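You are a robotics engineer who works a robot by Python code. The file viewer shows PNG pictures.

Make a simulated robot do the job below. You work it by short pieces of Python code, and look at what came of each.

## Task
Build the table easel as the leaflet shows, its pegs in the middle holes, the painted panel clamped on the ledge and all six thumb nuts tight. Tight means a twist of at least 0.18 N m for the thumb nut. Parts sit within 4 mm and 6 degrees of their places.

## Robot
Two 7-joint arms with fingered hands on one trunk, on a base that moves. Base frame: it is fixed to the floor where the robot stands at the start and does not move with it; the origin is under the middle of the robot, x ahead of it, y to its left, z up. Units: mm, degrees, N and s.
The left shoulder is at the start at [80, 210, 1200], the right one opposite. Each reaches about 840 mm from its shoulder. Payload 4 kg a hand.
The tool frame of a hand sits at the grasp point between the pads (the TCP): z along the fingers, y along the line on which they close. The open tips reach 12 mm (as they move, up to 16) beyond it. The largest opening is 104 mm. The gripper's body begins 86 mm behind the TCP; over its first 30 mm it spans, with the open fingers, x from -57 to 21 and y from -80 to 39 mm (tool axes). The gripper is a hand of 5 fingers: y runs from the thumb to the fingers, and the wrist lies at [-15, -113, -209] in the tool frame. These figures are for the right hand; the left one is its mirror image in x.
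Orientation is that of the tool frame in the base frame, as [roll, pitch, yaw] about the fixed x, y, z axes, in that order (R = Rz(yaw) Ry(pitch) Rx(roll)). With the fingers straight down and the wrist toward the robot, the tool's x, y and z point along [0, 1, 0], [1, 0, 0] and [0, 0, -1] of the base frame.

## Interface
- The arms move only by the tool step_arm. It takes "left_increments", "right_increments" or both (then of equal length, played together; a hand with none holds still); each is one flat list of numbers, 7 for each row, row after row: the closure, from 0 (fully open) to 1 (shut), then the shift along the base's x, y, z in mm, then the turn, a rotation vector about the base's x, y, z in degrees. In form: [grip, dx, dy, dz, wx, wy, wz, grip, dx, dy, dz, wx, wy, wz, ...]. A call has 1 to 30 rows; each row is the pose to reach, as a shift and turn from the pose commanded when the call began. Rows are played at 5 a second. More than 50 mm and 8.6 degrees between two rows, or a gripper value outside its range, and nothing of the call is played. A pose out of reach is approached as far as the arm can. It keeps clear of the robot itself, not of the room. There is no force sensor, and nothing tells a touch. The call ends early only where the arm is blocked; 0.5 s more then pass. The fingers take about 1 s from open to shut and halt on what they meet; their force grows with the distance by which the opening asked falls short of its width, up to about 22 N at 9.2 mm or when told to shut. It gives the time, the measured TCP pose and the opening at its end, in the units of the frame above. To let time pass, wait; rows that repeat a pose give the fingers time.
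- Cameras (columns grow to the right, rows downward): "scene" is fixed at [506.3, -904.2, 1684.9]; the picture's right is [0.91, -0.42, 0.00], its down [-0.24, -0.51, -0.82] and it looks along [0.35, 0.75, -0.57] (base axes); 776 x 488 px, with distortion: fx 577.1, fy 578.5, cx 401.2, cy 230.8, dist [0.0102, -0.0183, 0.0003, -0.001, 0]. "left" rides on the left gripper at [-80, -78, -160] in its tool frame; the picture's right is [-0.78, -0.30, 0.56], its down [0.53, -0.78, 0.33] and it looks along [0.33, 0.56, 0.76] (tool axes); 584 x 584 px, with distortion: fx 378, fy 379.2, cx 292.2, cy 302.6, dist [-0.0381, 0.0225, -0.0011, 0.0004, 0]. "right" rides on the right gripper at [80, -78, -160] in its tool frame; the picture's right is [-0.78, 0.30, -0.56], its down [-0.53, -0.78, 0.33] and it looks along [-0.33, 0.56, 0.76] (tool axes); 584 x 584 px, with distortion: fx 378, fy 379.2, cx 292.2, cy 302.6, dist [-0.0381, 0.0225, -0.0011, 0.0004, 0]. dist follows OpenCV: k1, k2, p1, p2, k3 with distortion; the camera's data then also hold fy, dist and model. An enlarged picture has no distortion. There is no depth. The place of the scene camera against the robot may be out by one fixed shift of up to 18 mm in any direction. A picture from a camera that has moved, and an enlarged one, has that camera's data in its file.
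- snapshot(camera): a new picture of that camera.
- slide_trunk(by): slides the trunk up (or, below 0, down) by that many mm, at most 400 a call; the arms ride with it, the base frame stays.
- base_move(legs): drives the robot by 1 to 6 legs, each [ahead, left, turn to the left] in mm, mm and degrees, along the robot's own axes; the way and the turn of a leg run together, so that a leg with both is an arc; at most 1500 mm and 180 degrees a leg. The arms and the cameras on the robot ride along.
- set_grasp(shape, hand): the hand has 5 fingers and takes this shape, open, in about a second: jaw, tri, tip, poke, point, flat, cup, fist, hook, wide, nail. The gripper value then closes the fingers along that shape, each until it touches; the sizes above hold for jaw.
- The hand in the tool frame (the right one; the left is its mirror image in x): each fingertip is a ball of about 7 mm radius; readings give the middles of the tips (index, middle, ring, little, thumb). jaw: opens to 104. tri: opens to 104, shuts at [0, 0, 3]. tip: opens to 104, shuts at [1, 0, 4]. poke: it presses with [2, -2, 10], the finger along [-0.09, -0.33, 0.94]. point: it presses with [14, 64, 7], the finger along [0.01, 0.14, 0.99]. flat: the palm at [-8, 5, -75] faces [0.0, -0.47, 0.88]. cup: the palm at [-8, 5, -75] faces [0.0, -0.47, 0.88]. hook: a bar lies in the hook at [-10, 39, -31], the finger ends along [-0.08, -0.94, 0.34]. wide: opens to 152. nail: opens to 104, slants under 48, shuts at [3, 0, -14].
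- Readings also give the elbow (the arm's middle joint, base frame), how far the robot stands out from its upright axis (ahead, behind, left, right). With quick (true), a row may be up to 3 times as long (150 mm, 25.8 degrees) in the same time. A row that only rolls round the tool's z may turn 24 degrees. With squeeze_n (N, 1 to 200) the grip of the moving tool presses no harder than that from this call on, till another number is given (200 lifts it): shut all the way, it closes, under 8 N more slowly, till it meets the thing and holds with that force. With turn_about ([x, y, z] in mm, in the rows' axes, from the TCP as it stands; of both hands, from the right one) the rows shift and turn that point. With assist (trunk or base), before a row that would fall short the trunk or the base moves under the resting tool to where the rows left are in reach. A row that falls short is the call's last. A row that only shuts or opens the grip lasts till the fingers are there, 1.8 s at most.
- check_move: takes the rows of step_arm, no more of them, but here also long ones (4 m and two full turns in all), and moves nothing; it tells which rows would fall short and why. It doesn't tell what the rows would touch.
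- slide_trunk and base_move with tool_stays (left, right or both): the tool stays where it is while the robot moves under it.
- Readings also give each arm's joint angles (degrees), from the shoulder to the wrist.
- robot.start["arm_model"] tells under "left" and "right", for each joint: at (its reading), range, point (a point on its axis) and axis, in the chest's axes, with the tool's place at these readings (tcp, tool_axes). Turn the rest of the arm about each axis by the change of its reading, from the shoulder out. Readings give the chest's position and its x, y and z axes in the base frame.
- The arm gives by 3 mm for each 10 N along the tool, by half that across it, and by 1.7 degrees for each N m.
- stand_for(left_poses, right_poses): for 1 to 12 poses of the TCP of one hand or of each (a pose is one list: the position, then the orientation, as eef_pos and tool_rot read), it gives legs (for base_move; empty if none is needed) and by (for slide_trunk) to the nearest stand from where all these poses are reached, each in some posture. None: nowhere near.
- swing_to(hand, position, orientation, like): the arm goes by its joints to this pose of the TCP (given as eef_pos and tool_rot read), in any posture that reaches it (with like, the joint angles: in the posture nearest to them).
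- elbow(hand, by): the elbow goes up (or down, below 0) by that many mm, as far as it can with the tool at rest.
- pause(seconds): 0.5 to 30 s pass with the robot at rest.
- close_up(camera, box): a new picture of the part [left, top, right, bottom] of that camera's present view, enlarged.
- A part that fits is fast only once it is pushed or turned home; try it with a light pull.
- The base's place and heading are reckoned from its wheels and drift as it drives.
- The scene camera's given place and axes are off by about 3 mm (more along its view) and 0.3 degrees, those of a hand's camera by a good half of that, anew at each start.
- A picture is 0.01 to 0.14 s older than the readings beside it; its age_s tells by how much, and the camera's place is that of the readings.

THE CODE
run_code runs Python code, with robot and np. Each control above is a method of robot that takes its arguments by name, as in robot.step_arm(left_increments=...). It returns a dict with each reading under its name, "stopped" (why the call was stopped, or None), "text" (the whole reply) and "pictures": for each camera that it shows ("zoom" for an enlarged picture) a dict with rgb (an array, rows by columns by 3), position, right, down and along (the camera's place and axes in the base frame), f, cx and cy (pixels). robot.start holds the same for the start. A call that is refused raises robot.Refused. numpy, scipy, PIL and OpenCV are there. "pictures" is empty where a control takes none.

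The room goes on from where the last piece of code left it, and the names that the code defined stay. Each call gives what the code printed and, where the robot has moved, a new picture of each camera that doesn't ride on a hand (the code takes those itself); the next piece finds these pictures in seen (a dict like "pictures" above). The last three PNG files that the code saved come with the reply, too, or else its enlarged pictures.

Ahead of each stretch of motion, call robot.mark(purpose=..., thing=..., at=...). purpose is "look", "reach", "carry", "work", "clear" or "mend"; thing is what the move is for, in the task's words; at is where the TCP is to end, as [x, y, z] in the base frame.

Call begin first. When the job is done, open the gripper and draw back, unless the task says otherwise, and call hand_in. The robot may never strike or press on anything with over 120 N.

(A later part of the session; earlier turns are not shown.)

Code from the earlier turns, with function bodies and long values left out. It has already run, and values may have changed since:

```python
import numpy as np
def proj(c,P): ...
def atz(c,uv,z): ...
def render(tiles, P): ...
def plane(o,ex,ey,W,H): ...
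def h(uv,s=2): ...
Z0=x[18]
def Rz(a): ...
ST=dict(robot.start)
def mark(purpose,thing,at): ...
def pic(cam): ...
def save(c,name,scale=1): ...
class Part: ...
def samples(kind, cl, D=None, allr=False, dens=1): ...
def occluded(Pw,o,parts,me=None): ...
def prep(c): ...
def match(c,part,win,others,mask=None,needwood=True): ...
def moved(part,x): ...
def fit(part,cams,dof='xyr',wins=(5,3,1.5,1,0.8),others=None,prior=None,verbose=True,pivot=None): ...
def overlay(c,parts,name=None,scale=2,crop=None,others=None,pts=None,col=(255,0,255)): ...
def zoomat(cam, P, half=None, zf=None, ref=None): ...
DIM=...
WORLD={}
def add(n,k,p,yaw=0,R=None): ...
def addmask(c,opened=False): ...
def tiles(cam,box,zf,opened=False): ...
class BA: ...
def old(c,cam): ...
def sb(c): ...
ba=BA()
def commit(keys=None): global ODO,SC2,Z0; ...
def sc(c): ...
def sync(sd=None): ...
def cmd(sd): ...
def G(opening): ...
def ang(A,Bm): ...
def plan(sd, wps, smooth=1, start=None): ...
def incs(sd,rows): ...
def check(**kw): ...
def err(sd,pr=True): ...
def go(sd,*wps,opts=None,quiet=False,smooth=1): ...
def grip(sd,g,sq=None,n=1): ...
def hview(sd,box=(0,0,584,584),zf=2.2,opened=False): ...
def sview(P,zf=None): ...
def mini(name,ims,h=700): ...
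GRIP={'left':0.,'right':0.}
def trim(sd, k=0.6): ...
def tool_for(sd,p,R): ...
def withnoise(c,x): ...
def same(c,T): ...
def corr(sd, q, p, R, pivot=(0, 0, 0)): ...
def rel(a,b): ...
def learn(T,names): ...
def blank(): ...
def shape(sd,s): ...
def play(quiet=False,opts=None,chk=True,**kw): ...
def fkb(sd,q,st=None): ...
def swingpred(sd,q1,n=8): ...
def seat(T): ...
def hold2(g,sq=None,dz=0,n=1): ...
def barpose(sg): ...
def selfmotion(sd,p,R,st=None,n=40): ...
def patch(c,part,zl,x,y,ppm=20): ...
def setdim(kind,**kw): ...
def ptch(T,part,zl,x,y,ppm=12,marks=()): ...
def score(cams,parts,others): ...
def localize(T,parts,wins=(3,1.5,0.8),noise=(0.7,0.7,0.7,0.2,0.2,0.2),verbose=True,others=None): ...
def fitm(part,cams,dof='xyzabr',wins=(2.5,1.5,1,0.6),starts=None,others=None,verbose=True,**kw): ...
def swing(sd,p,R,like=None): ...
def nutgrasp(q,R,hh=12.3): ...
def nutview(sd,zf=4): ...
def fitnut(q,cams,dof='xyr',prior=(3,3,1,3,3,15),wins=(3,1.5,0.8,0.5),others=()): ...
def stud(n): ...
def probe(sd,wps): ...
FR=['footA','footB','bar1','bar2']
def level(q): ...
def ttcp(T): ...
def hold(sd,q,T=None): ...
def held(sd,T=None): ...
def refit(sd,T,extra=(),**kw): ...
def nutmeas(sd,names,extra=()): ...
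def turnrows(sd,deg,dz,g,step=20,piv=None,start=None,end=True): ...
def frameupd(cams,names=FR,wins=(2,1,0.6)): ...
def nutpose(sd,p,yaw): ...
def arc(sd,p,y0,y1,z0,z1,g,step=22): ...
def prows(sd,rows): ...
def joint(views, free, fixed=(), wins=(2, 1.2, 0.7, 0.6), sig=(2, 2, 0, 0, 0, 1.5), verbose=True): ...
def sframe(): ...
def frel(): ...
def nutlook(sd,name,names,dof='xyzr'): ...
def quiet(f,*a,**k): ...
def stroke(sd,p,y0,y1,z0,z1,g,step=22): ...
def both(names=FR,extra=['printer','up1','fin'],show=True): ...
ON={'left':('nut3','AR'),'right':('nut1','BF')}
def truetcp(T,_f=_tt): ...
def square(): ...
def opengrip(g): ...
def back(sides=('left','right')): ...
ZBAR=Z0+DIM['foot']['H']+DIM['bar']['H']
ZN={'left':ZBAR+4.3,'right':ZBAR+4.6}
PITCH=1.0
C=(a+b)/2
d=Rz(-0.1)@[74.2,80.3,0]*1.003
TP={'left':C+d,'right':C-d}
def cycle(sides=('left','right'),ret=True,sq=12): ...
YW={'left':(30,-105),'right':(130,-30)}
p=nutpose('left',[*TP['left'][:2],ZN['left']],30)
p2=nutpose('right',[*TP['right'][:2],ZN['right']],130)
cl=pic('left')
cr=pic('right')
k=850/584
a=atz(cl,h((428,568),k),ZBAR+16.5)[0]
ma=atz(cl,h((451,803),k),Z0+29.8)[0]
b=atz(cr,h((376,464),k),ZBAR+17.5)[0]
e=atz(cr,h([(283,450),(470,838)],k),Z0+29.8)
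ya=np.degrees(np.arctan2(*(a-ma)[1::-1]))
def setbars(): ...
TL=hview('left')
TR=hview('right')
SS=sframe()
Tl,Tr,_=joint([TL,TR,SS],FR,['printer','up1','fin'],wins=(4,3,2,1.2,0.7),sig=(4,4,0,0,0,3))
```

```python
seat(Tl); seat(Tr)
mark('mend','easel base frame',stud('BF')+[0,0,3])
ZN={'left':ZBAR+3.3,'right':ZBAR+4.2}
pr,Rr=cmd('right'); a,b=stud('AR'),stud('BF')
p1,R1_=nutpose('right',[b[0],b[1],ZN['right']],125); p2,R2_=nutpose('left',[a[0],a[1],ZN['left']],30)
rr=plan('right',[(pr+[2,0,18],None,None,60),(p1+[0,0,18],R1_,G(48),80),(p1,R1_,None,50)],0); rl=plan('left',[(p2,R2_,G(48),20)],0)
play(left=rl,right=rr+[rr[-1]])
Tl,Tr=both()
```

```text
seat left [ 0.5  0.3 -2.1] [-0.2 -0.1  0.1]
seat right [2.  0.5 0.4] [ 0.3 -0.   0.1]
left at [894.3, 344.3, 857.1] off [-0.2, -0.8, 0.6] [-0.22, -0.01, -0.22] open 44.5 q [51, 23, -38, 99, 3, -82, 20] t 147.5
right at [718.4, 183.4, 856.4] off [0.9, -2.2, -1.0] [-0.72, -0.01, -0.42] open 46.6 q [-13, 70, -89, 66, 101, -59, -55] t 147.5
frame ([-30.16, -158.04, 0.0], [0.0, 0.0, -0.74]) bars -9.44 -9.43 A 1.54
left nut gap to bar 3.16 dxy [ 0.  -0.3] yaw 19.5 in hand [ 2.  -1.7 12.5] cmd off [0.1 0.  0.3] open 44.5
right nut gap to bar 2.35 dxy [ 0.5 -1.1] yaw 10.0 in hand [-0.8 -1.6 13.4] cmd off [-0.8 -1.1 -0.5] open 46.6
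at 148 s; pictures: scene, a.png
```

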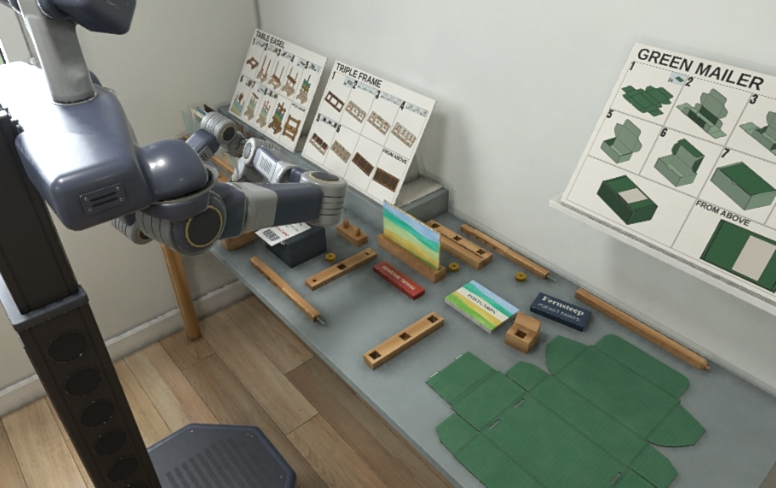

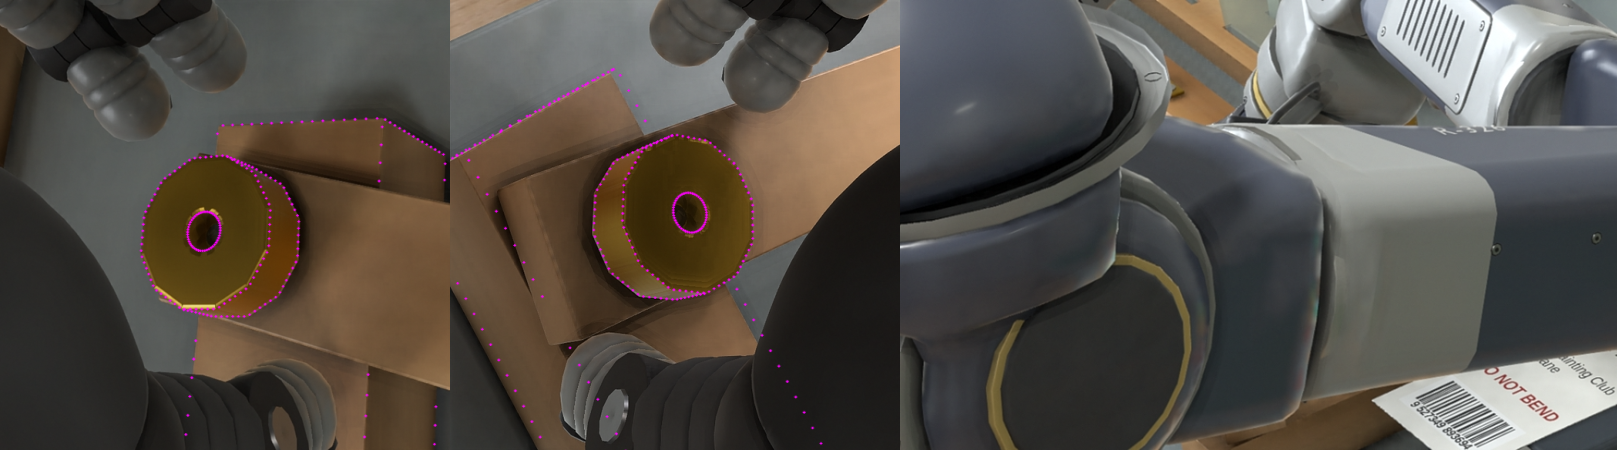

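```python
TP={'left':np.array([897.0,346.4,0]),'right':np.array([748.6,185.8,0])}
ZN={'left':ZBAR+3.2,'right':ZBAR+3.2}
YW={'left':(30,-105),'right':(125,-30)}
P=lambda sd,z,y:nutpose(sd,[TP[sd][0],TP[sd][1],z],y)
kw={sd:[(*nutpose(sd,[*stud(ON[sd][1])[:2],ZN[sd]],YW[sd][0]),GRIP[sd])] for sd in ON}
for sd in ON: kw[sd].append((*kw[sd][0][:2],1.0))
play(quiet=True,opts=dict(squeeze_n=12),**kw)
play(**{sd:plan(sd,[(*P(sd,ZN[sd]+0.3,YW[sd][0]),None,25,40,1.2)]) for sd in ON})
def setframe():
    d=TP['left']-TP['right']; yw=np.degrees(np.arctan2(d[1],d[0])-np.arctan2(160.6,148.4))
    WORLD['footA']=Part('footA','foot',[*(TP['left']-Rz(yw)@[74.2,0,0])[:2],Z0],yw); WORLD['footB']=Part('footB','foot',[*(TP['right']+Rz(yw)@[74.2,0,0])[:2],Z0],yw); quiet(setbars)
def both(names=FR,extra=['printer','up1','fin'],show=True,wins=(3.5,2,1.2,0.7)):
    TL=hview('left'); TR=hview('right'); SS=sframe()
    Tl,Tr,_=joint([TL,TR,SS],names,extra,wins=wins,sig=(3,3,0,0,0,2),verbose=False); frel(); out=[]
    for sd,T in(('left',Tl),('right',Tr)):
        n,sn=ON[sd]; sp=stud(sn); z=[same(c,T) for c in nutview(sd)]; q0=Part(n,'nut',[sp[0],sp[1],ZN[sd]])
        q=quiet(fitnut,q0,z,'xyzr',prior=(0.25,0.25,1.5,1,1,15),wins=(2,1,0.6)); WORLD[n]=q; p,R=ttcp(T)
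        print(sd,'stud',sp[:2].round(1),'gap %.2f'%(q.p[2]-ZBAR),'dxy',(q.p-sp)[:2].round(1),'yaw %.1f'%(q.yaw()%30),'score',round(score(z,[q],[])),'in hand',((q.p-p)@R).round(1),'cmd off',(p-cmd(sd)[0]).round(1),'open',ST[sd+'_opening'])
        out.append(overlay(same(pic(sd),T),[q]+[WORLD[k] for k in FR],scale=1.2))
    if show: mini('a.png',out,600)
    return Tl,Tr
setframe(); Tl,Tr=both()
```

```text
left at [900.6, 343.2, 857.4] off [1.2, -2.3, 0.7] [-0.22, -0.01, -0.02] open 15.6 q [50, 24, -38, 98, 3, -82, 20] t 151.7
right at [748.5, 185.2, 855.5] off [0.3, -1.8, -1.2] [-0.72, -0.01, -0.42] open 15.7 q [-14, 70, -86, 59, 103, -62, -61] t 151.7
frame ([-0.75, -161.01, 0.0], [0.0, 0.0, -0.14]) bars -0.08 0.2 A 0.27
left stud [897.5 347.5] gap 2.61 dxy [0.1 0. ] yaw 16.6 score 54 in hand [ 2.5 -1.2 12.8] cmd off [ 0.6  0.6 -0. ] open 15.6
right stud [749.2 186. ] gap 3.28 dxy [ 0.3 -0.1] yaw 8.7 score 64 in hand [-1.9 -0.4 11.8] cmd off [-0.4 -1.6 -0.4] open 15.7
at 152 s; pictures: scene, a.png
```

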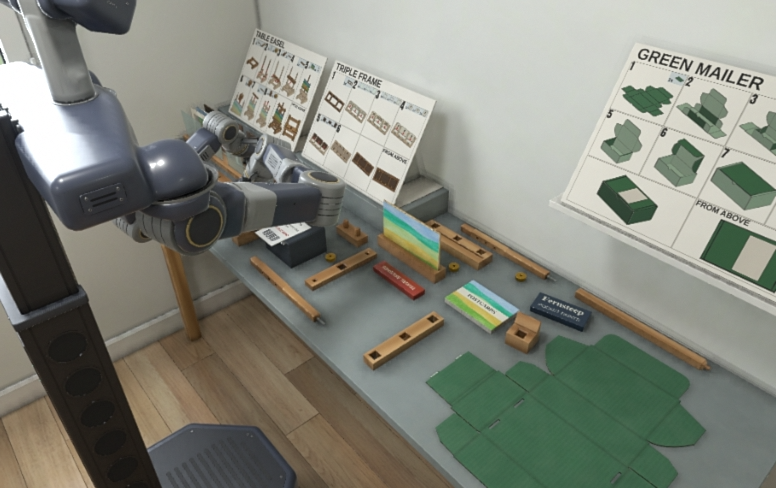

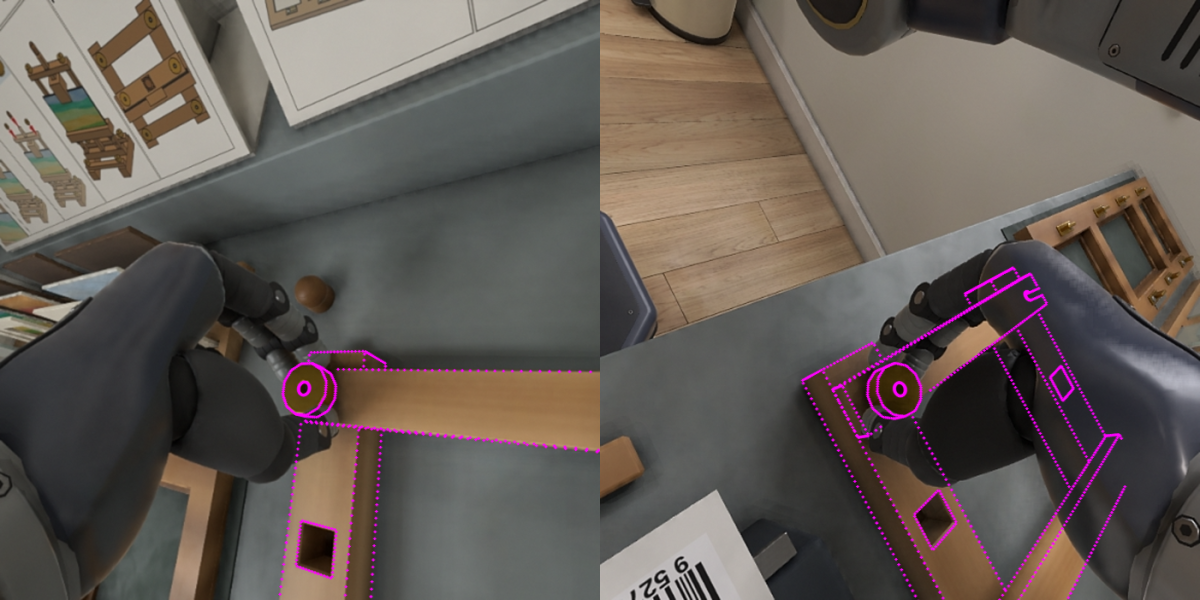

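```python
PITCH=1.2; ZN={'left':ZBAR+2.9,'right':ZBAR+3.2}
def ease(sd,p,y0,y1,z0,z1,g,n):
    t=np.arange(1,n+1)/n; w=np.minimum(1,np.minimum(np.arange(1,n+1),np.arange(n,0,-1))/2+0.05); t=np.cumsum(w)/w.sum()
    return [(*nutpose(sd,[p[0],p[1],z0+(z1-z0)*k],y0+(y1-y0)*k),g) for k in t]
def turn(sides=('left','right'),step=12,sq=None,close=False):
    n=int(np.ceil(max(YW[sd][0]-YW[sd][1] for sd in sides)/step))+1; K={}
    for sd in sides:
        dz=PITCH*(YW[sd][0]-YW[sd][1])/360; z1=max(ZN[sd]-dz,ZBAR); K[sd]=[]
        if close:
            sp=stud(ON[sd][1]); P0=nutpose(sd,[sp[0],sp[1],ZN[sd]+0.3],YW[sd][0]); K[sd]+=[(*P0,GRIP[sd]),(*P0,1.0)]
        K[sd]+=[(*P(sd,ZN[sd]+0.3,YW[sd][0]),1.0)]+ease(sd,TP[sd],YW[sd][0],YW[sd][1],ZN[sd]+0.3,z1+0.3,1.0,n); ZN[sd]=z1
    play(quiet=True,opts=dict(squeeze_n=sq) if sq else None,**K)
def ret(sides=('left','right'),step=16):
    n=int(np.ceil(max(YW[sd][0]-YW[sd][1] for sd in sides)/step))+1
    play(quiet=True,**{sd:[(*cmd(sd),G(50))] for sd in sides})
    play(quiet=True,**{sd:ease(sd,TP[sd],YW[sd][1],YW[sd][0],ZN[sd]+0.3,ZN[sd]+0.3,G(50),n) for sd in sides})
mark('work','thumb nuts',cmd('right')[0])
turn(); Tl,Tr=both(show=False)
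ret(); Tl,Tr=both(); print(ST['t'])
```

```text
frame ([-3.98, -159.01, 0.0], [0.0, 0.0, -3.3]) bars -1.46 0.24 A 1.34
left stud [897.4 345.6] gap 2.62 dxy [-0.   0.2] yaw 29.9 score 57 in hand [ 3.2 -1.6 12.7] cmd off [-0.8 -0.2  0.6] open 16.0
right stud [748.8 187.4] gap 2.35 dxy [-0.1 -0.1] yaw 18.7 score 9 in hand [ 5.1 -3.1 10.6] cmd off [-0.7 -3.7 -2.1] open 14.1
frame ([-2.7, -160.92, 0.0], [0.0, 0.0, -0.09]) bars -1.78 -0.74 A 1.42
left stud [895.9 346.4] gap 2.55 dxy [ 0.1 -0.2] yaw 30.0 score 69 in hand [ 2.8 -2.4 12.4] cmd off [ 0.1 -0.5  0.2] open 50.0
right stud [748.9 181.9] gap 2.45 dxy [ 0.5 -0.1] yaw 1.7 score 8 in hand [ 1.4 -5.3 12.3] cmd off [-0.7  0.  -0.2] open 50.3
159.6
at 160 s; pictures: scene, a.png
```

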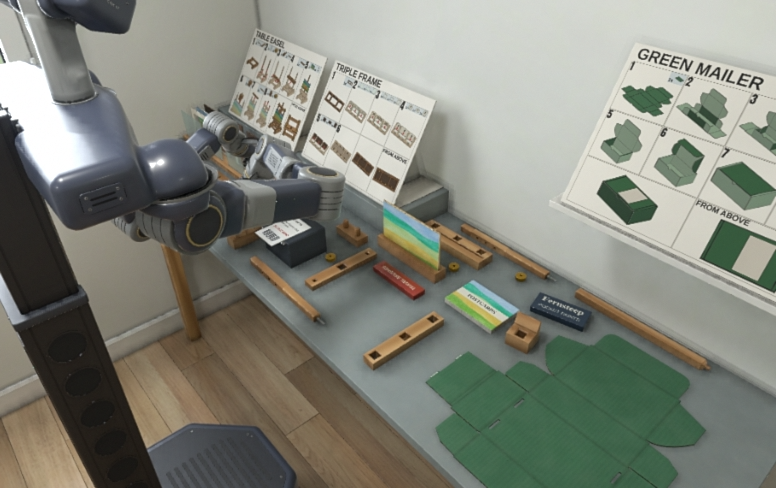

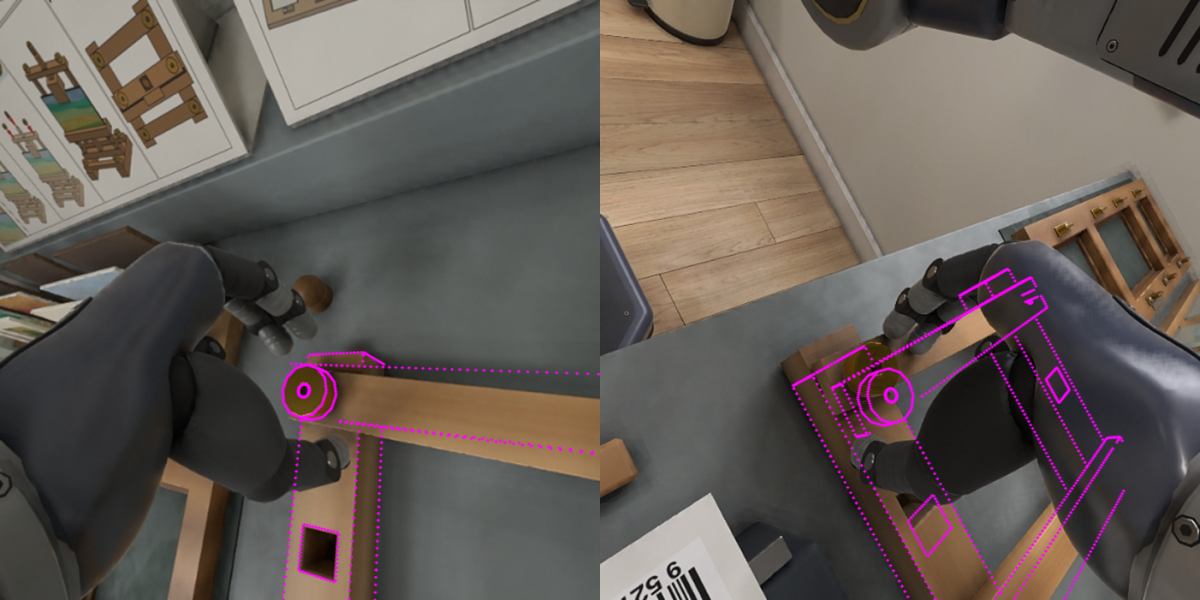

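```python
def findnut(T,q0,rng=24,step=3,z=None):
    # coarse search of the nut's outline round q0
    best=[]
    for du in np.arange(-rng,rng+1,step):
        for dv in np.arange(-rng/3,rng/3+1,step):
            q=q0.copy(); q.p=q0.p+[du,dv,0]; c=T; uv=proj(c,q.w([[0,0,13.5]]+[[r*np.cos(a),r*np.sin(a),13.5] for r in(8,11) for a in np.arange(12)*np.pi/6]))
            if uv.min()<0 or uv.max()>583: continue
            px=c['rgb'][uv[1:,1].astype(int),uv[1:,0].astype(int)].astype(float)
            gold=(px[:,2]<0.42*px[:,1])&(px[:,0]>px[:,1]); best.append((gold.sum(),du,dv))
    m=max(b[0] for b in best); d=np.mean([b[1:] for b in best if b[0]>=m-1],0); return q0.p+[*d,0],m
cr=same(pic('right'),Tr); b,m=findnut(cr,Part('n','nut',[748.6,185.8,ZBAR+2.7]),step=1.5); print(b,m)
def setframe2(a,b):
    # parallelogram through the two diagonal studs
    d=a[:2]-b[:2]; L=np.linalg.norm(d); al=np.arccos((148.4**2+L*L-160.6**2)/(2*148.4*L)); yw=np.degrees(np.arctan2(d[1],d[0])-al)
    WORLD['footA']=Part('footA','foot',[*(a-Rz(yw)@[74.2,0,0])[:2],Z0],yw); WORLD['footB']=Part('footB','foot',[*(b+Rz(yw)@[74.2,0,0])[:2],Z0],yw); quiet(setbars)
setframe2(stud('AR'),b); Tl,Tr=both()
```

```text
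[734.5 179.7 843.9] 24
frame ([-17.3, -160.67, 0.0], [0.0, 0.0, -0.4]) bars -4.55 -4.57 A 1.49
left stud [896.1 346.3] gap 2.67 dxy [ 0.1 -0.3] yaw 0.3 score 70 in hand [ 2.7 -2.5 12.2] cmd off [ 0.3 -0.5  0.1] open 50.0
right stud [734.6 181.9] gap 3.08 dxy [ 0.2 -0.3] yaw 17.3 score 75 in hand [13.9  2.7 11.5] cmd off [-0.4  0.4 -0.5] open 50.3
at 160 s; pictures: a.png
```

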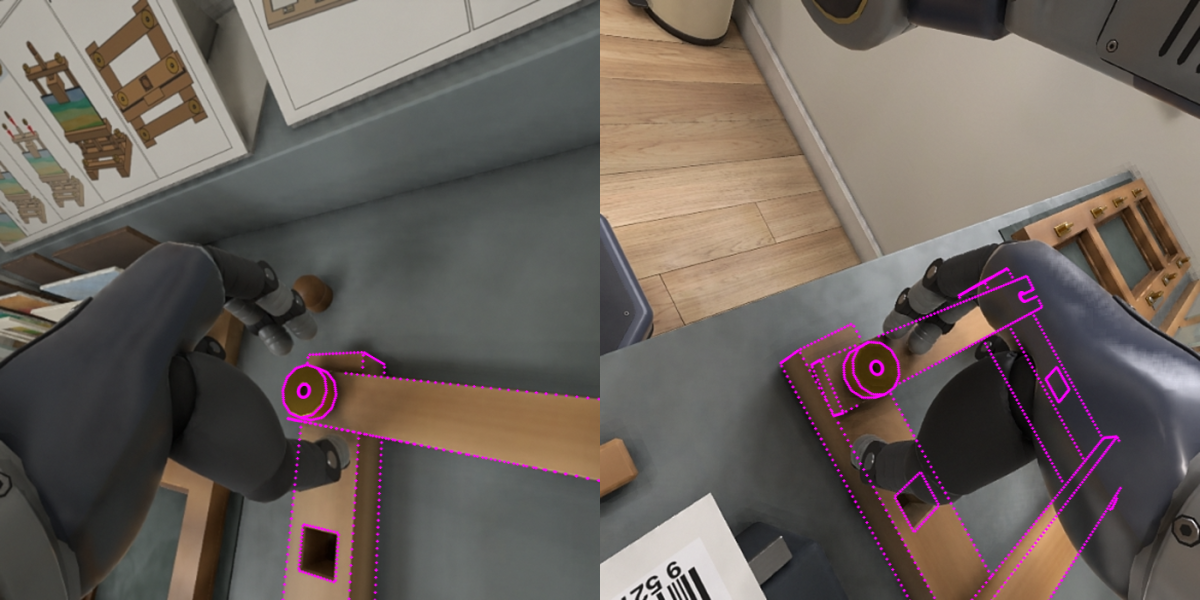

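```python
seat(Tl); seat(Tr)
PIVH={'left':np.array([2.3,-1.5,13.8]),'right':np.array([-0.3,-1.0,13.8])}
ZN={'left':ZBAR+2.6,'right':ZBAR+2.9}; PITCH=1.3
mark('mend','easel base frame',stud('BF')+[0,0,3])
kw={}
for sd in ON:
    p,R=nutpose(sd,[*stud(ON[sd][1])[:2],ZN[sd]],YW[sd][0]); p0,R0=cmd(sd)
    kw[sd]=[(p0+[0,0,5],R0,G(50)),((p0+p)/2+[0,0,5],R,G(44)),(p+[0,0,4],R,G(36)),(p,R,G(36)),(p,R,1.0)]
play(quiet=True,**kw)
play(quiet=True,**{sd:plan(sd,[(*P(sd,ZN[sd]+0.3,YW[sd][0]),None,25,40,0.8)]) for sd in ON})
setframe(); Tl,Tr=both(show=False)
mark('work','thumb nuts',cmd('right')[0])
turn(); err('left'); err('right'); print(ST['left_fingertips'],ST['right_fingertips']); Tl,Tr=both()
```

```text
seat left [ 0.3 -0.5  0.1] [-0.1  0.1 -0.1]
seat right [-0.4  0.5 -0.5] [-0.2  0.1 -0.3]
frame ([0.96, -159.48, 0.0], [0.0, 0.0, -1.34]) bars 0.44 0.83 A 0.21
left stud [896.6 346.7] gap 2.54 dxy [ 0.1 -0.2] yaw 26.7 score 51 in hand [ 2.3 -1.9 13.8] cmd off [ 0.1  0.3 -0.4] open 17.3
right stud [749.8 188.4] gap 3.06 dxy [ 0.3 -0.1] yaw 15.1 score 54 in hand [-2.9  0.2 13.8] cmd off [ 0.1  0.1 -0.2] open 17.9
left at [893.2, 345.7, 858.1] off [-1.2, 0.2, 0.6] [-0.63, -0.04, -0.12] open 17.9 q [45, 62, -47, 40, 74, -110, -116] t 168.1
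right at [750.2, 181.7, 855.5] off [0.6, -3.9, -2.2] [-0.2, 0.46, -0.02] open 17.7 q [-41, 72, -87, 56, 44, -104, 126] t 168.1
[[-9.2, 12.4, 5.0], [8.7, 14.7, 3.0], [25.0, -4.1, -64.6], [37.3, -5.3, -69.8], [0.2, -19.4, 2.4]] [[8.2, 11.5, 3.9], [-8.9, 15.3, 3.1], [-25.1, -3.8, -65.3], [-36.8, -4.7, -70.5], [0.7, -18.0, 2.8]]
frame ([-3.65, -161.8, 0.0], [0.0, 0.0, -0.08]) bars -0.13 0.06 A 1.14
left stud [895.2 347.1] gap 2.10 dxy [-0.1  0.2] yaw 13.1 score 56 in hand [ 2.8 -2.1 13.7] cmd off [-2.5  0.5 -0.4] open 17.9
right stud [746.4 182.4] gap 2.85 dxy [-0.1  0.2] yaw 9.0 score 56 in hand [-2.1 -0.1 12.9] cmd off [-2.1 -1.2 -0.7] open 17.7
at 168 s; pictures: scene, a.png
```

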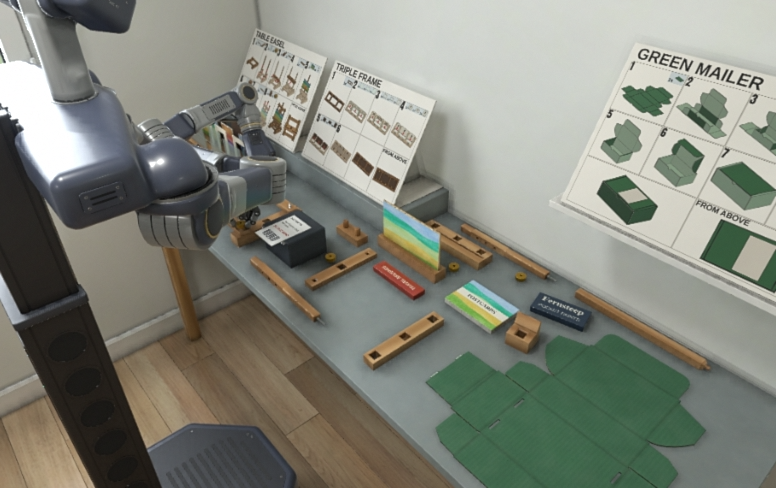

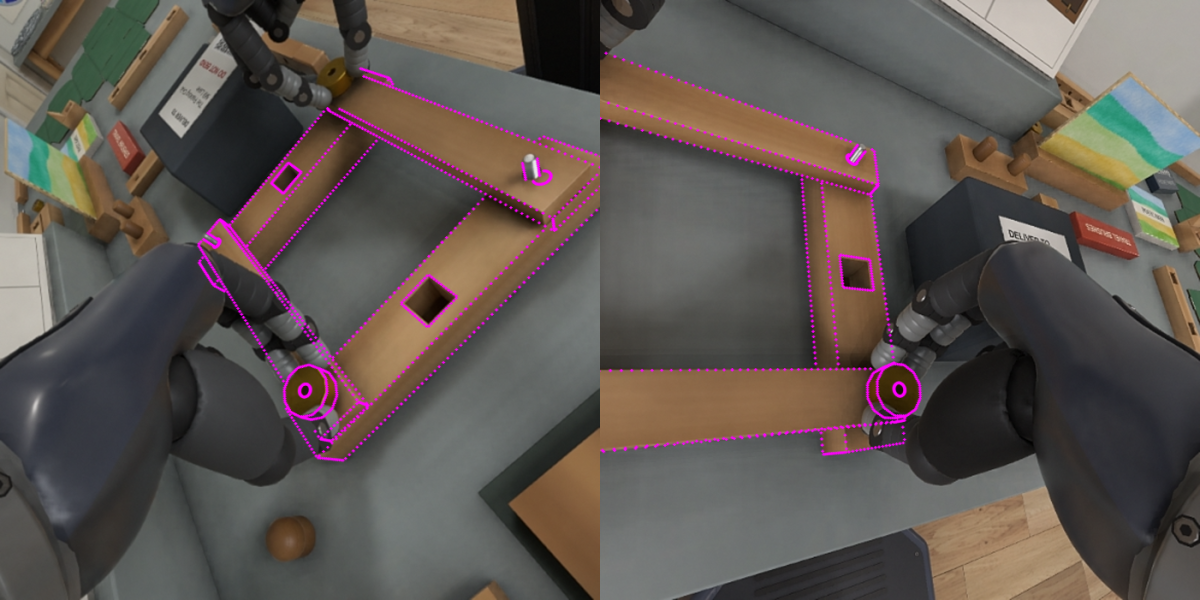

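```python
def ret(sides=('left','right'),step=20,lift=13):
    n=int(np.ceil(max(YW[sd][0]-YW[sd][1] for sd in sides)/step))+1; K={}
    for sd in sides:
        p,R=cmd(sd); piv=p+R@PIVH[sd]
        K[sd]=[(p,R,G(31)),(p+[0,0,lift*0.6],R,G(31)),(p+[0,0,lift],R,G(35))]+ease(sd,piv,YW[sd][1],YW[sd][0],piv[2]+lift,piv[2]+lift,G(35),n)
    play(quiet=True,**K)
ret(); Tl,Tr=both(); print(ST['t'])
```

```text
frame ([-3.36, -161.89, 0.0], [0.0, 0.0, 0.08]) bars 0.02 0.23 A 1.12
left stud [894.8 347.2] gap 1.82 dxy [0.2 0. ] yaw 13.5 score 66 in hand [ 4.2 -2.8 28.2] cmd off [ 0.  -0.3  0.8] open 35.5
right stud [746.2 182.2] gap 2.82 dxy [ 0.1 -0.4] yaw 9.4 score 72 in hand [ 2.9 -1.5 27.5] cmd off [ 0.1 -1.4  0.8] open 34.7
172.7
at 173 s; pictures: scene, a.png
```

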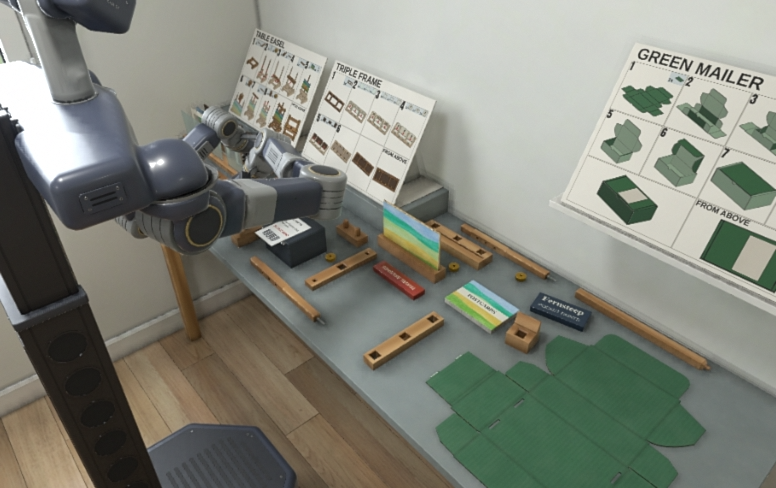

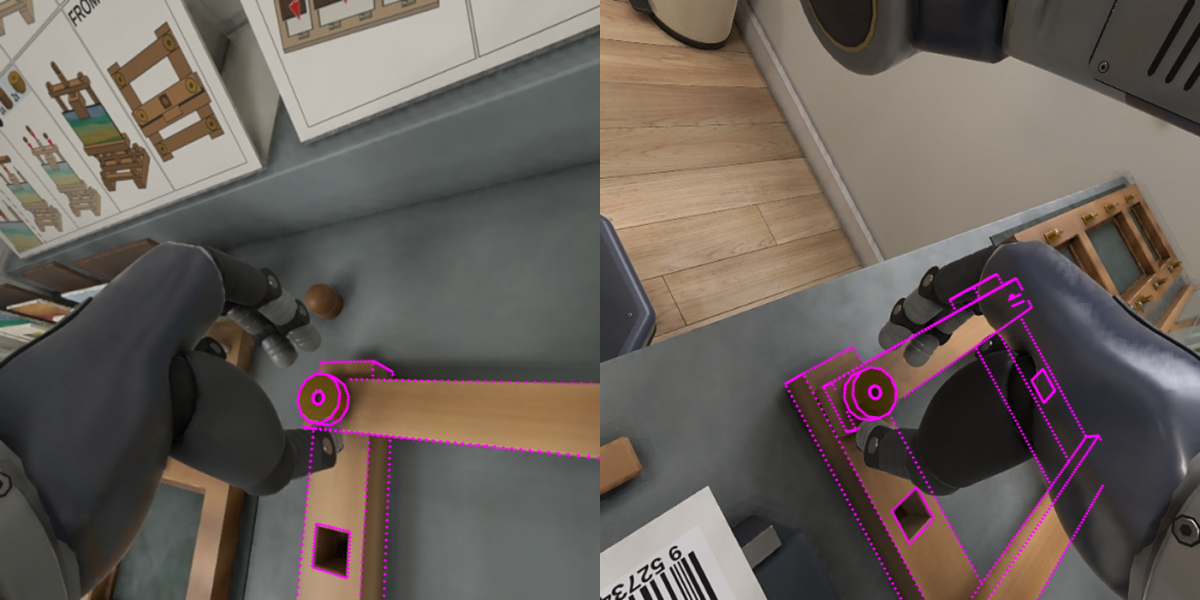

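```python
PIVH={'left':np.array([2.5,-1.8,13.8]),'right':np.array([-1.5,-0.5,13.8])}
SCORE={}
def both(names=FR,extra=['printer','up1','fin'],show=True,wins=(3.5,2,1.2,0.7),sides=None):
    sides=sides or list(ON); V=[hview(sd) for sd in sides]; SS=sframe()
    V=joint(V+[SS],names,extra,wins=wins,sig=(3,3,0,0,0,2),verbose=False); frel(); out=[]
    for sd,T in zip(sides,V):
        n,sn=ON[sd]; sp=stud(sn); z=[same(c,T) for c in nutview(sd)]; q0=Part(n,'nut',[sp[0],sp[1],ZN[sd]])
        q=quiet(fitnut,q0,z,'xyzr',prior=(0.25,0.25,1.5,1,1,15),wins=(2,1,0.6)); WORLD[n]=q; p,R=ttcp(T); SCORE[sd]=score(z,[q],[])
        print(' ',sd,'stud',sp[:2].round(1),'gap %.2f'%(q.p[2]-ZBAR),'dxy',(q.p-sp)[:2].round(1),'yaw %.1f'%(q.yaw()%30),'sc',round(SCORE[sd]),'hand',((q.p-p)@R).round(1),'off',(p-cmd(sd)[0]).round(1),'open',ST[sd+'_opening'])
        out.append(overlay(same(pic(sd),T),[q]+[WORLD[k] for k in FR],scale=1.2))
    if show: mini('a.png',out,500)
    return V[:len(sides)]
def regrip(sides=('left','right'),sq=None):
    K={}
    for sd in sides:
        p,R=nutpose(sd,[*stud(ON[sd][1])[:2],ZN[sd]],YW[sd][0])
        K[sd]=[(p+[0,0,9],R,GRIP[sd]),(p+[0,0,2],R,GRIP[sd]),(p,R,GRIP[sd]),(p,R,1.0)]
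    play(quiet=True,opts=dict(squeeze_n=sq) if sq else None,**K)
def upz(V):
    for T in V:
        sd=T[0]['cam']; quiet(seat,T); ZN[sd]=max(ZBAR,0.5*ZN[sd]+0.5*WORLD[ON[sd][0]].p[2])
V=[Tl,Tr]
for i in range(2):
    upz(V); regrip(); turn(); setframe(); ret(); V=both()
    if min(SCORE.values())<40: break
print(ST['t'],{k:v-ZBAR for k,v in ZN.items()})
```

```text
frame ([0.31, -161.56, 0.0], [0.0, 0.0, -0.27]) bars -0.56 -1.09 A -0.2
  left stud [894.7 346.8] gap 1.73 dxy [ 0.1 -0.2] yaw 26.4 sc 61 hand [ 2.7 -4.  26.2] off [-0.   1.2 -0.6] open 35.4
  right stud [746.1 186.1] gap 2.56 dxy [ 0.2 -0.4] yaw 7.1 sc 74 hand [ 1.1 -0.3 26.6] off [0.  1.1 0. ] open 36.0
frame ([-1.91, -162.1, 0.0], [0.0, 0.0, 0.03]) bars -0.89 -1.04 A -0.27
  left stud [896.6 346.4] gap 1.19 dxy [ 0.3 -0.1] yaw 9.1 sc 68 hand [ 2.8 -2.1 26.8] off [ 0.4 -0.3 -0.3] open 34.6
  right stud [745.6 184.9] gap 2.50 dxy [ 0.2 -0.6] yaw 1.4 sc 76 hand [ 1.7  0.2 25.9] off [ 0.2 -0.1 -0.5] open 35.5
193.5 {'left': np.float64(1.1171895908825036), 'right': np.float64(1.7292031406821025)}
at 194 s; pictures: scene, a.png
```

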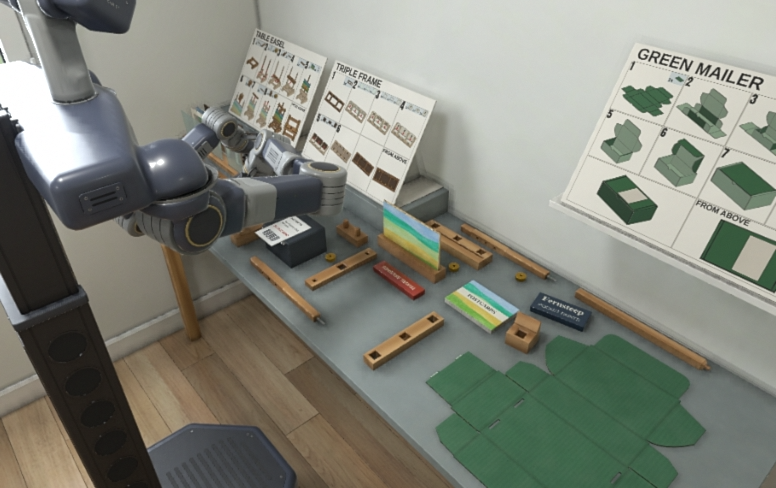

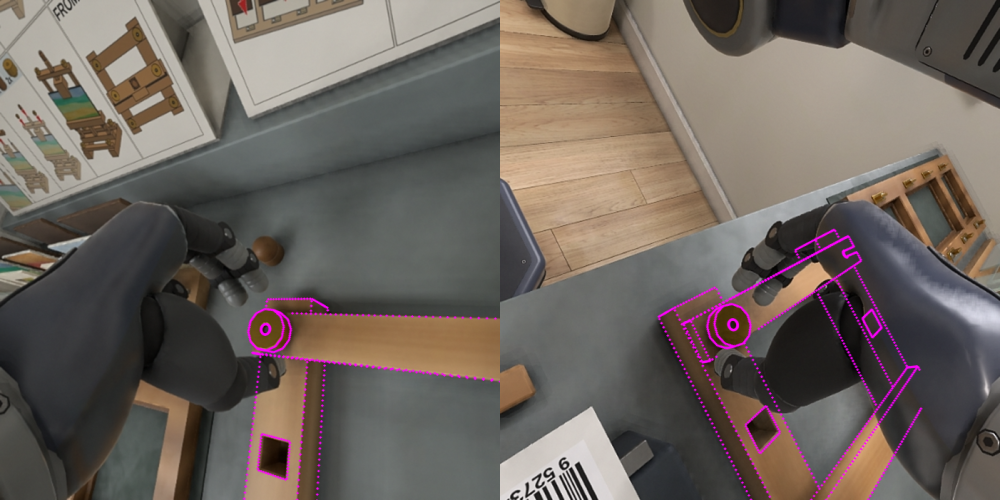

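```python
PIVH['right']=np.array([-1.0,-0.8,13.8])
TP={'left':np.array([896.6,346.0,0]),'right':np.array([748.6,185.8,0])}
for i in range(2):
    upz(V); regrip(); turn(); setframe(); ret(); V=both()
    if min(SCORE.values())<40: break
print(ST['t'],{k:v-ZBAR for k,v in ZN.items()})
```

```text
frame ([-0.57, -160.62, 0.0], [0.0, 0.0, 0.53]) bars -0.77 -0.85 A -0.51
  left stud [896.2 345.6] gap 0.71 dxy [ 0.2 -0. ] yaw 24.6 sc 64 hand [ 1.8 -2.4 27.5] off [-0.1  0.4  0.5] open 34.4
  right stud [745.9 185.6] gap 1.34 dxy [ 0.3 -0.4] yaw 27.8 sc 74 hand [ 2.1 -0.4 26.4] off [ 0.2  0.7 -0.9] open 31.9
frame ([4.04, -163.41, 0.0], [0.0, 0.0, 3.15]) bars 1.24 -0.17 A -1.64
  left stud [895.9 347.9] gap 2.33 dxy [ 0.3 -0.2] yaw 3.6 sc 11 hand [ 3.9 -0.5 25.3] off [-0.9 -0.2  0.4] open 35.5
  right stud [746.9 184.6] gap -0.64 dxy [-0.1 -0. ] yaw 29.2 sc 22 hand [-0.3  0.3 27.7] off [-0.7 -1.5 -0.9] open 35.9
213.3 {'left': np.float64(0.2018163294187616), 'right': np.float64(0.8852155956079741)}
at 213 s; pictures: scene, a.png
```

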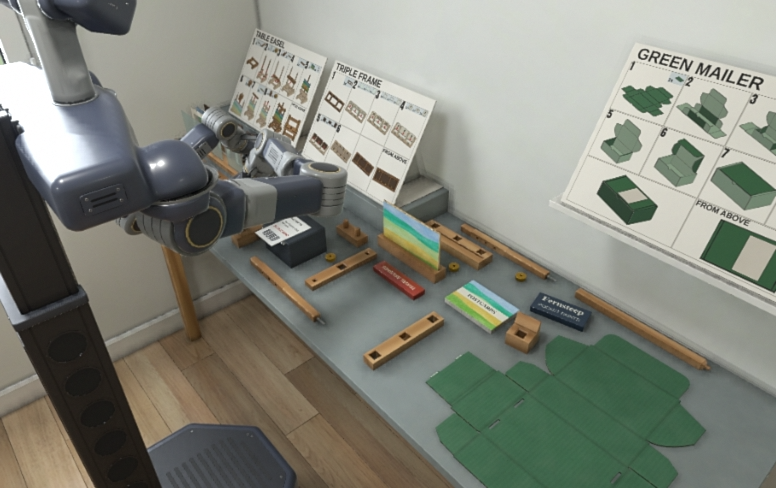

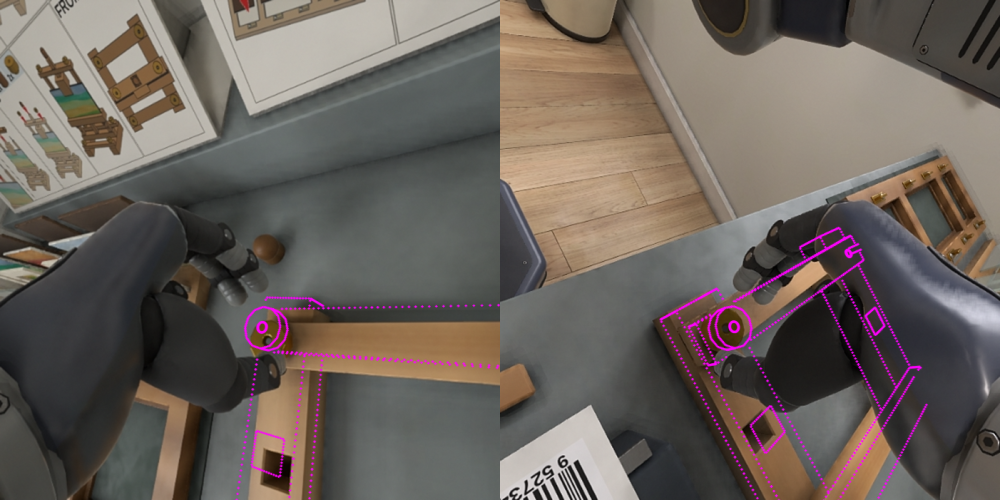

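```python
def findnut(c,p0,rng=16,step=1.5):
    g=np.arange(-rng,rng+0.1,step); D=np.stack(np.meshgrid(g,g),-1).reshape(-1,2)
    L=np.array([[r*np.cos(a),r*np.sin(a),13.5] for r in(6,11.5) for a in np.arange(12)*np.pi/6]); O=np.array([[15*np.cos(a),15*np.sin(a),13.5] for a in np.arange(12)*np.pi/6])
    def gold(L):
        X=p0+np.c_[D,0*D[:,0]][:,None]+L[None]; uv=proj(c,X.reshape(-1,3)).round().astype(int).clip(0,583); px=c['rgb'][uv[:,1],uv[:,0]].astype(float)
        return ((px[:,2]<0.42*px[:,1])&(px[:,0]>px[:,1])).reshape(len(D),-1).sum(1)
    s=gold(L)-0.5*gold(O); return p0+[*D[s>=s.max()-0.6].mean(0),0],s.max()
def reloc():
    P_={}
    for sd in ON:
        P_[ON[sd][1]],m=findnut(pic(sd),np.r_[TP[sd][:2],ZN[sd]]); print(sd,P_[ON[sd][1]].round(1),m,end='; ')
    if 'AR' in P_: setframe2(P_['AR'],P_['BF'])
    return P_
reloc(); V=both(); print(rel(WORLD['footA'],WORLD['bar1']),rel(WORLD['footB'],WORLD['bar2']))
```

```text
left [889.6 342.  841.4] 17.0; right [744.2 178.4 842.1] 22.5; frame ([3.81, -161.56, 0.0], [0.0, 0.0, -0.1]) bars 2.15 2.03 A 0.76
  left stud [888.2 343.7] gap 1.21 dxy [-0.  -0.4] yaw 24.7 sc 58 hand [ 4.1 -9.7 26.4] off [-0.8 -0.2  0.4] open 35.5
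  right stud [745.8 180.4] gap 1.31 dxy [ 0.2 -0.3] yaw 27.0 sc 68 hand [ 3.9 -3.2 27.9] off [ 0.  -0.8  1.2] open 35.9
([75.81, -80.85, 29.84], [0.0, 0.0, 1.39]) ([-76.69, 80.08, 29.84], [0.0, 0.0, 1.37])
at 213 s; pictures: a.png
```

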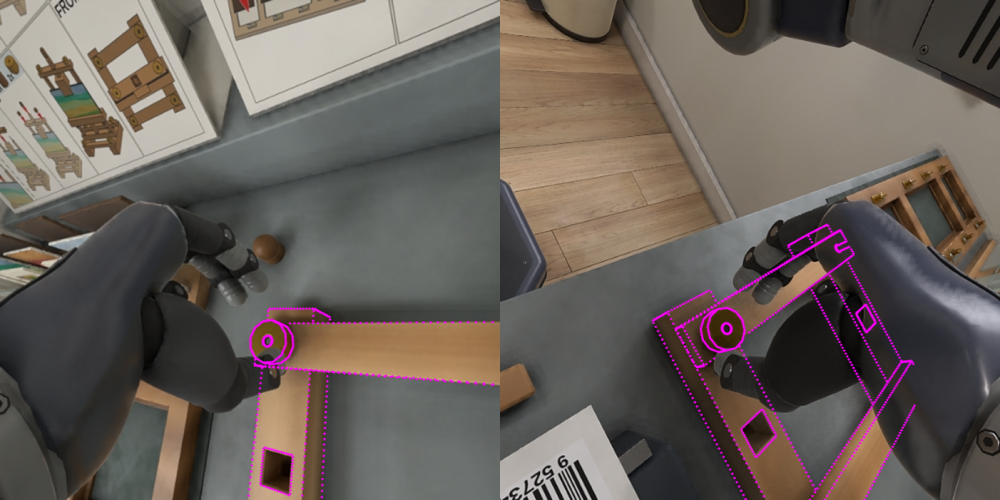

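```python
for T in V: quiet(seat,T)
ZN={'left':ZBAR+0.8,'right':ZBAR+1.0}
regrip(sq=200)
play(quiet=True,**{sd:plan(sd,[(*P(sd,ZN[sd],YW[sd][0]),None,20,40,0.8)]) for sd in ON})
setframe(); V=both(); print(rel(WORLD['footA'],WORLD['bar1'])[1][2],rel(WORLD['footB'],WORLD['bar2'])[1][2],ST['left_fingertips'],ST['right_fingertips'])
```

```text
frame ([2.69, -161.93, 0.0], [0.0, 0.0, -0.38]) bars 1.09 0.85 A -0.32
  left stud [895.9 347.7] gap 0.88 dxy [ 0.1 -0.3] yaw 22.7 sc 45 hand [ 4.1 -2.5 12.4] off [ 0.8  0.4 -1.3] open 13.9
  right stud [749.2 187.1] gap 0.98 dxy [ 0.1 -0.2] yaw 27.7 sc 49 hand [-2.4 -0.6 13.5] off [-0.3  0.2 -0.4] open 16.0
1.42 1.55 [[-8.9, 9.8, 3.8], [10.4, 14.0, 3.5], [25.0, -4.2, -64.6], [37.3, -5.3, -71.5], [0.1, -17.5, 3.6]] [[8.6, 10.9, 4.4], [-8.6, 14.2, 3.6], [-25.4, -4.2, -65.7], [-36.0, -4.2, -70.0], [1.1, -18.7, 3.4]]
at 218 s; pictures: scene, a.png
```

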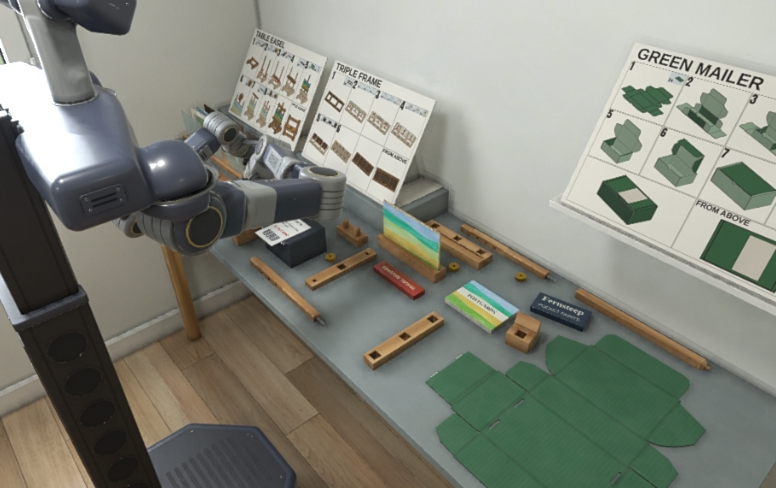

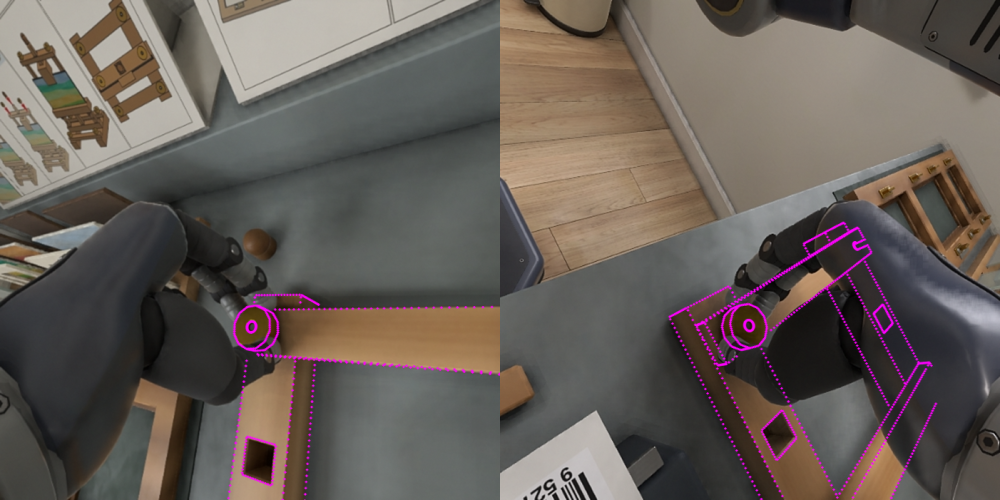

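```python
dd=np.array([0.68,0.73,0])
play(quiet=True,**{sd:[(cmd(sd)[0]+sg*dd*k,cmd(sd)[1],1.0) for k in(0.8,1.6,1.6)] for sd,sg in(('left',1),('right',-1))})
V=both(show=False); print(rel(WORLD['footA'],WORLD['bar1'])[1][2],rel(WORLD['footB'],WORLD['bar2'])[1][2]); blank()
```

```text
frame ([2.68, -161.91, 0.0], [0.0, 0.0, -0.31]) bars 1.1 0.97 A -0.26
  left stud [896.  347.3] gap 0.82 dxy [ 0.1 -0.2] yaw 22.7 sc 46 hand [ 4.2 -2.8 12.3] off [ 0.2 -0.9 -1.5] open 13.8
  right stud [749.6 186.5] gap 0.92 dxy [ 0.3 -0.2] yaw 25.3 sc 47 hand [-2.6 -0.9 13.7] off [ 1.   0.9 -0.2] open 14.5
1.36 1.55
at 219 s; pictures: scene, z.png
```

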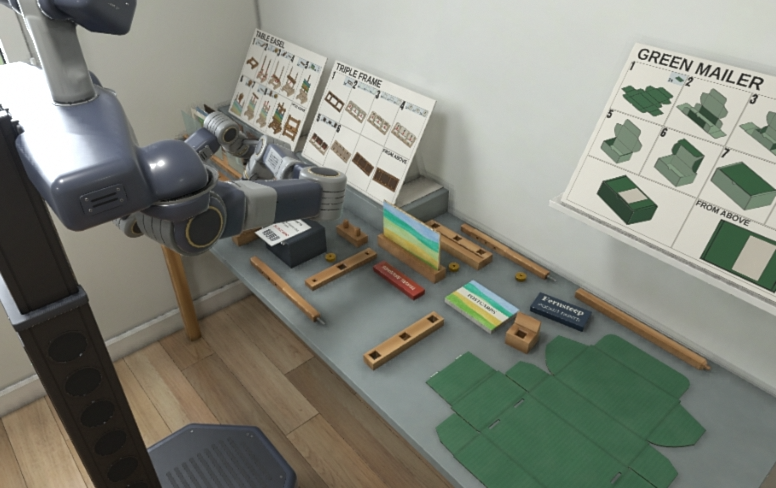

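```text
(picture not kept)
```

```python
def bacams(vi): return [ba.cam(c,vi) for c in ba.views[vi][0]]
r=ba.part('rail'); l=ba.part('ledge'); t=ba.part('top')
ims=[patch(bacams(4),r,DIM['rail']['H'],(-15,15),(y-15,y+15),16) for y in(-80.3,0)]+[patch(bacams(12),r,DIM['rail']['H'],(-15,15),(80.3-15,80.3+15),16)]
print([(bacams(4)[0]['position']-r.w([0,y,20]))@r.R for y in(-80.3,0)],(bacams(12)[0]['position']-r.w([0,80.3,20]))@r.R)
save(np.concatenate(ims,1),'a.png')
ims=[patch(bacams(10),t,DIM['top']['H'],(-15,15),(y-15,y+15),16) for y in(0,80.3)]+[patch(bacams(4),l,DIM['ledge']['H'],(-18,12),(-80.3-15,-80.3+15),16)]
print([(bacams(10)[0]['position']-t.w([0,y,14]))@t.R for y in(0,80.3)],(bacams(4)[0]['position']-l.w([0,-80.3,24]))@l.R)
save(np.concatenate(ims,1),'b.png')
u=ba.part('up1'); u.R=u.R
def patchx(c,part,ppm=12,z=(20,50)):
    n=int((z[1]-z[0])*ppm); m=30*ppm
    return render(c,plane(part.w([-15,9,z[0]]),part.R@[0,0,1/ppm],part.R@[1/ppm,0,0],n,m))
save(np.concatenate([patchx(bacams(10),u,12,(0,60)),patchx(bacams(8),u,12,(250,310))],1),'c.png'); print(u.R.round(2),(bacams(10)[0]['position']-u.w([0,9,30]))@u.R)
```

```text
[array([ 99.9,  37.3, 407. ]), array([ 99.9, -43. , 407. ])] [-150.4  -31.3  221.7]
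[array([-61.1, 109.3, 297.4]), array([-61.1,  29. , 297.4])] [-290.    15.9  403. ]
[[ 1.  0. -0.]
 [-0.  0. -1.]
 [ 0.  1.  0.]] [ 38.1 293.9 203.2]
at 219 s; pictures: a.png, b.png, c.png
```

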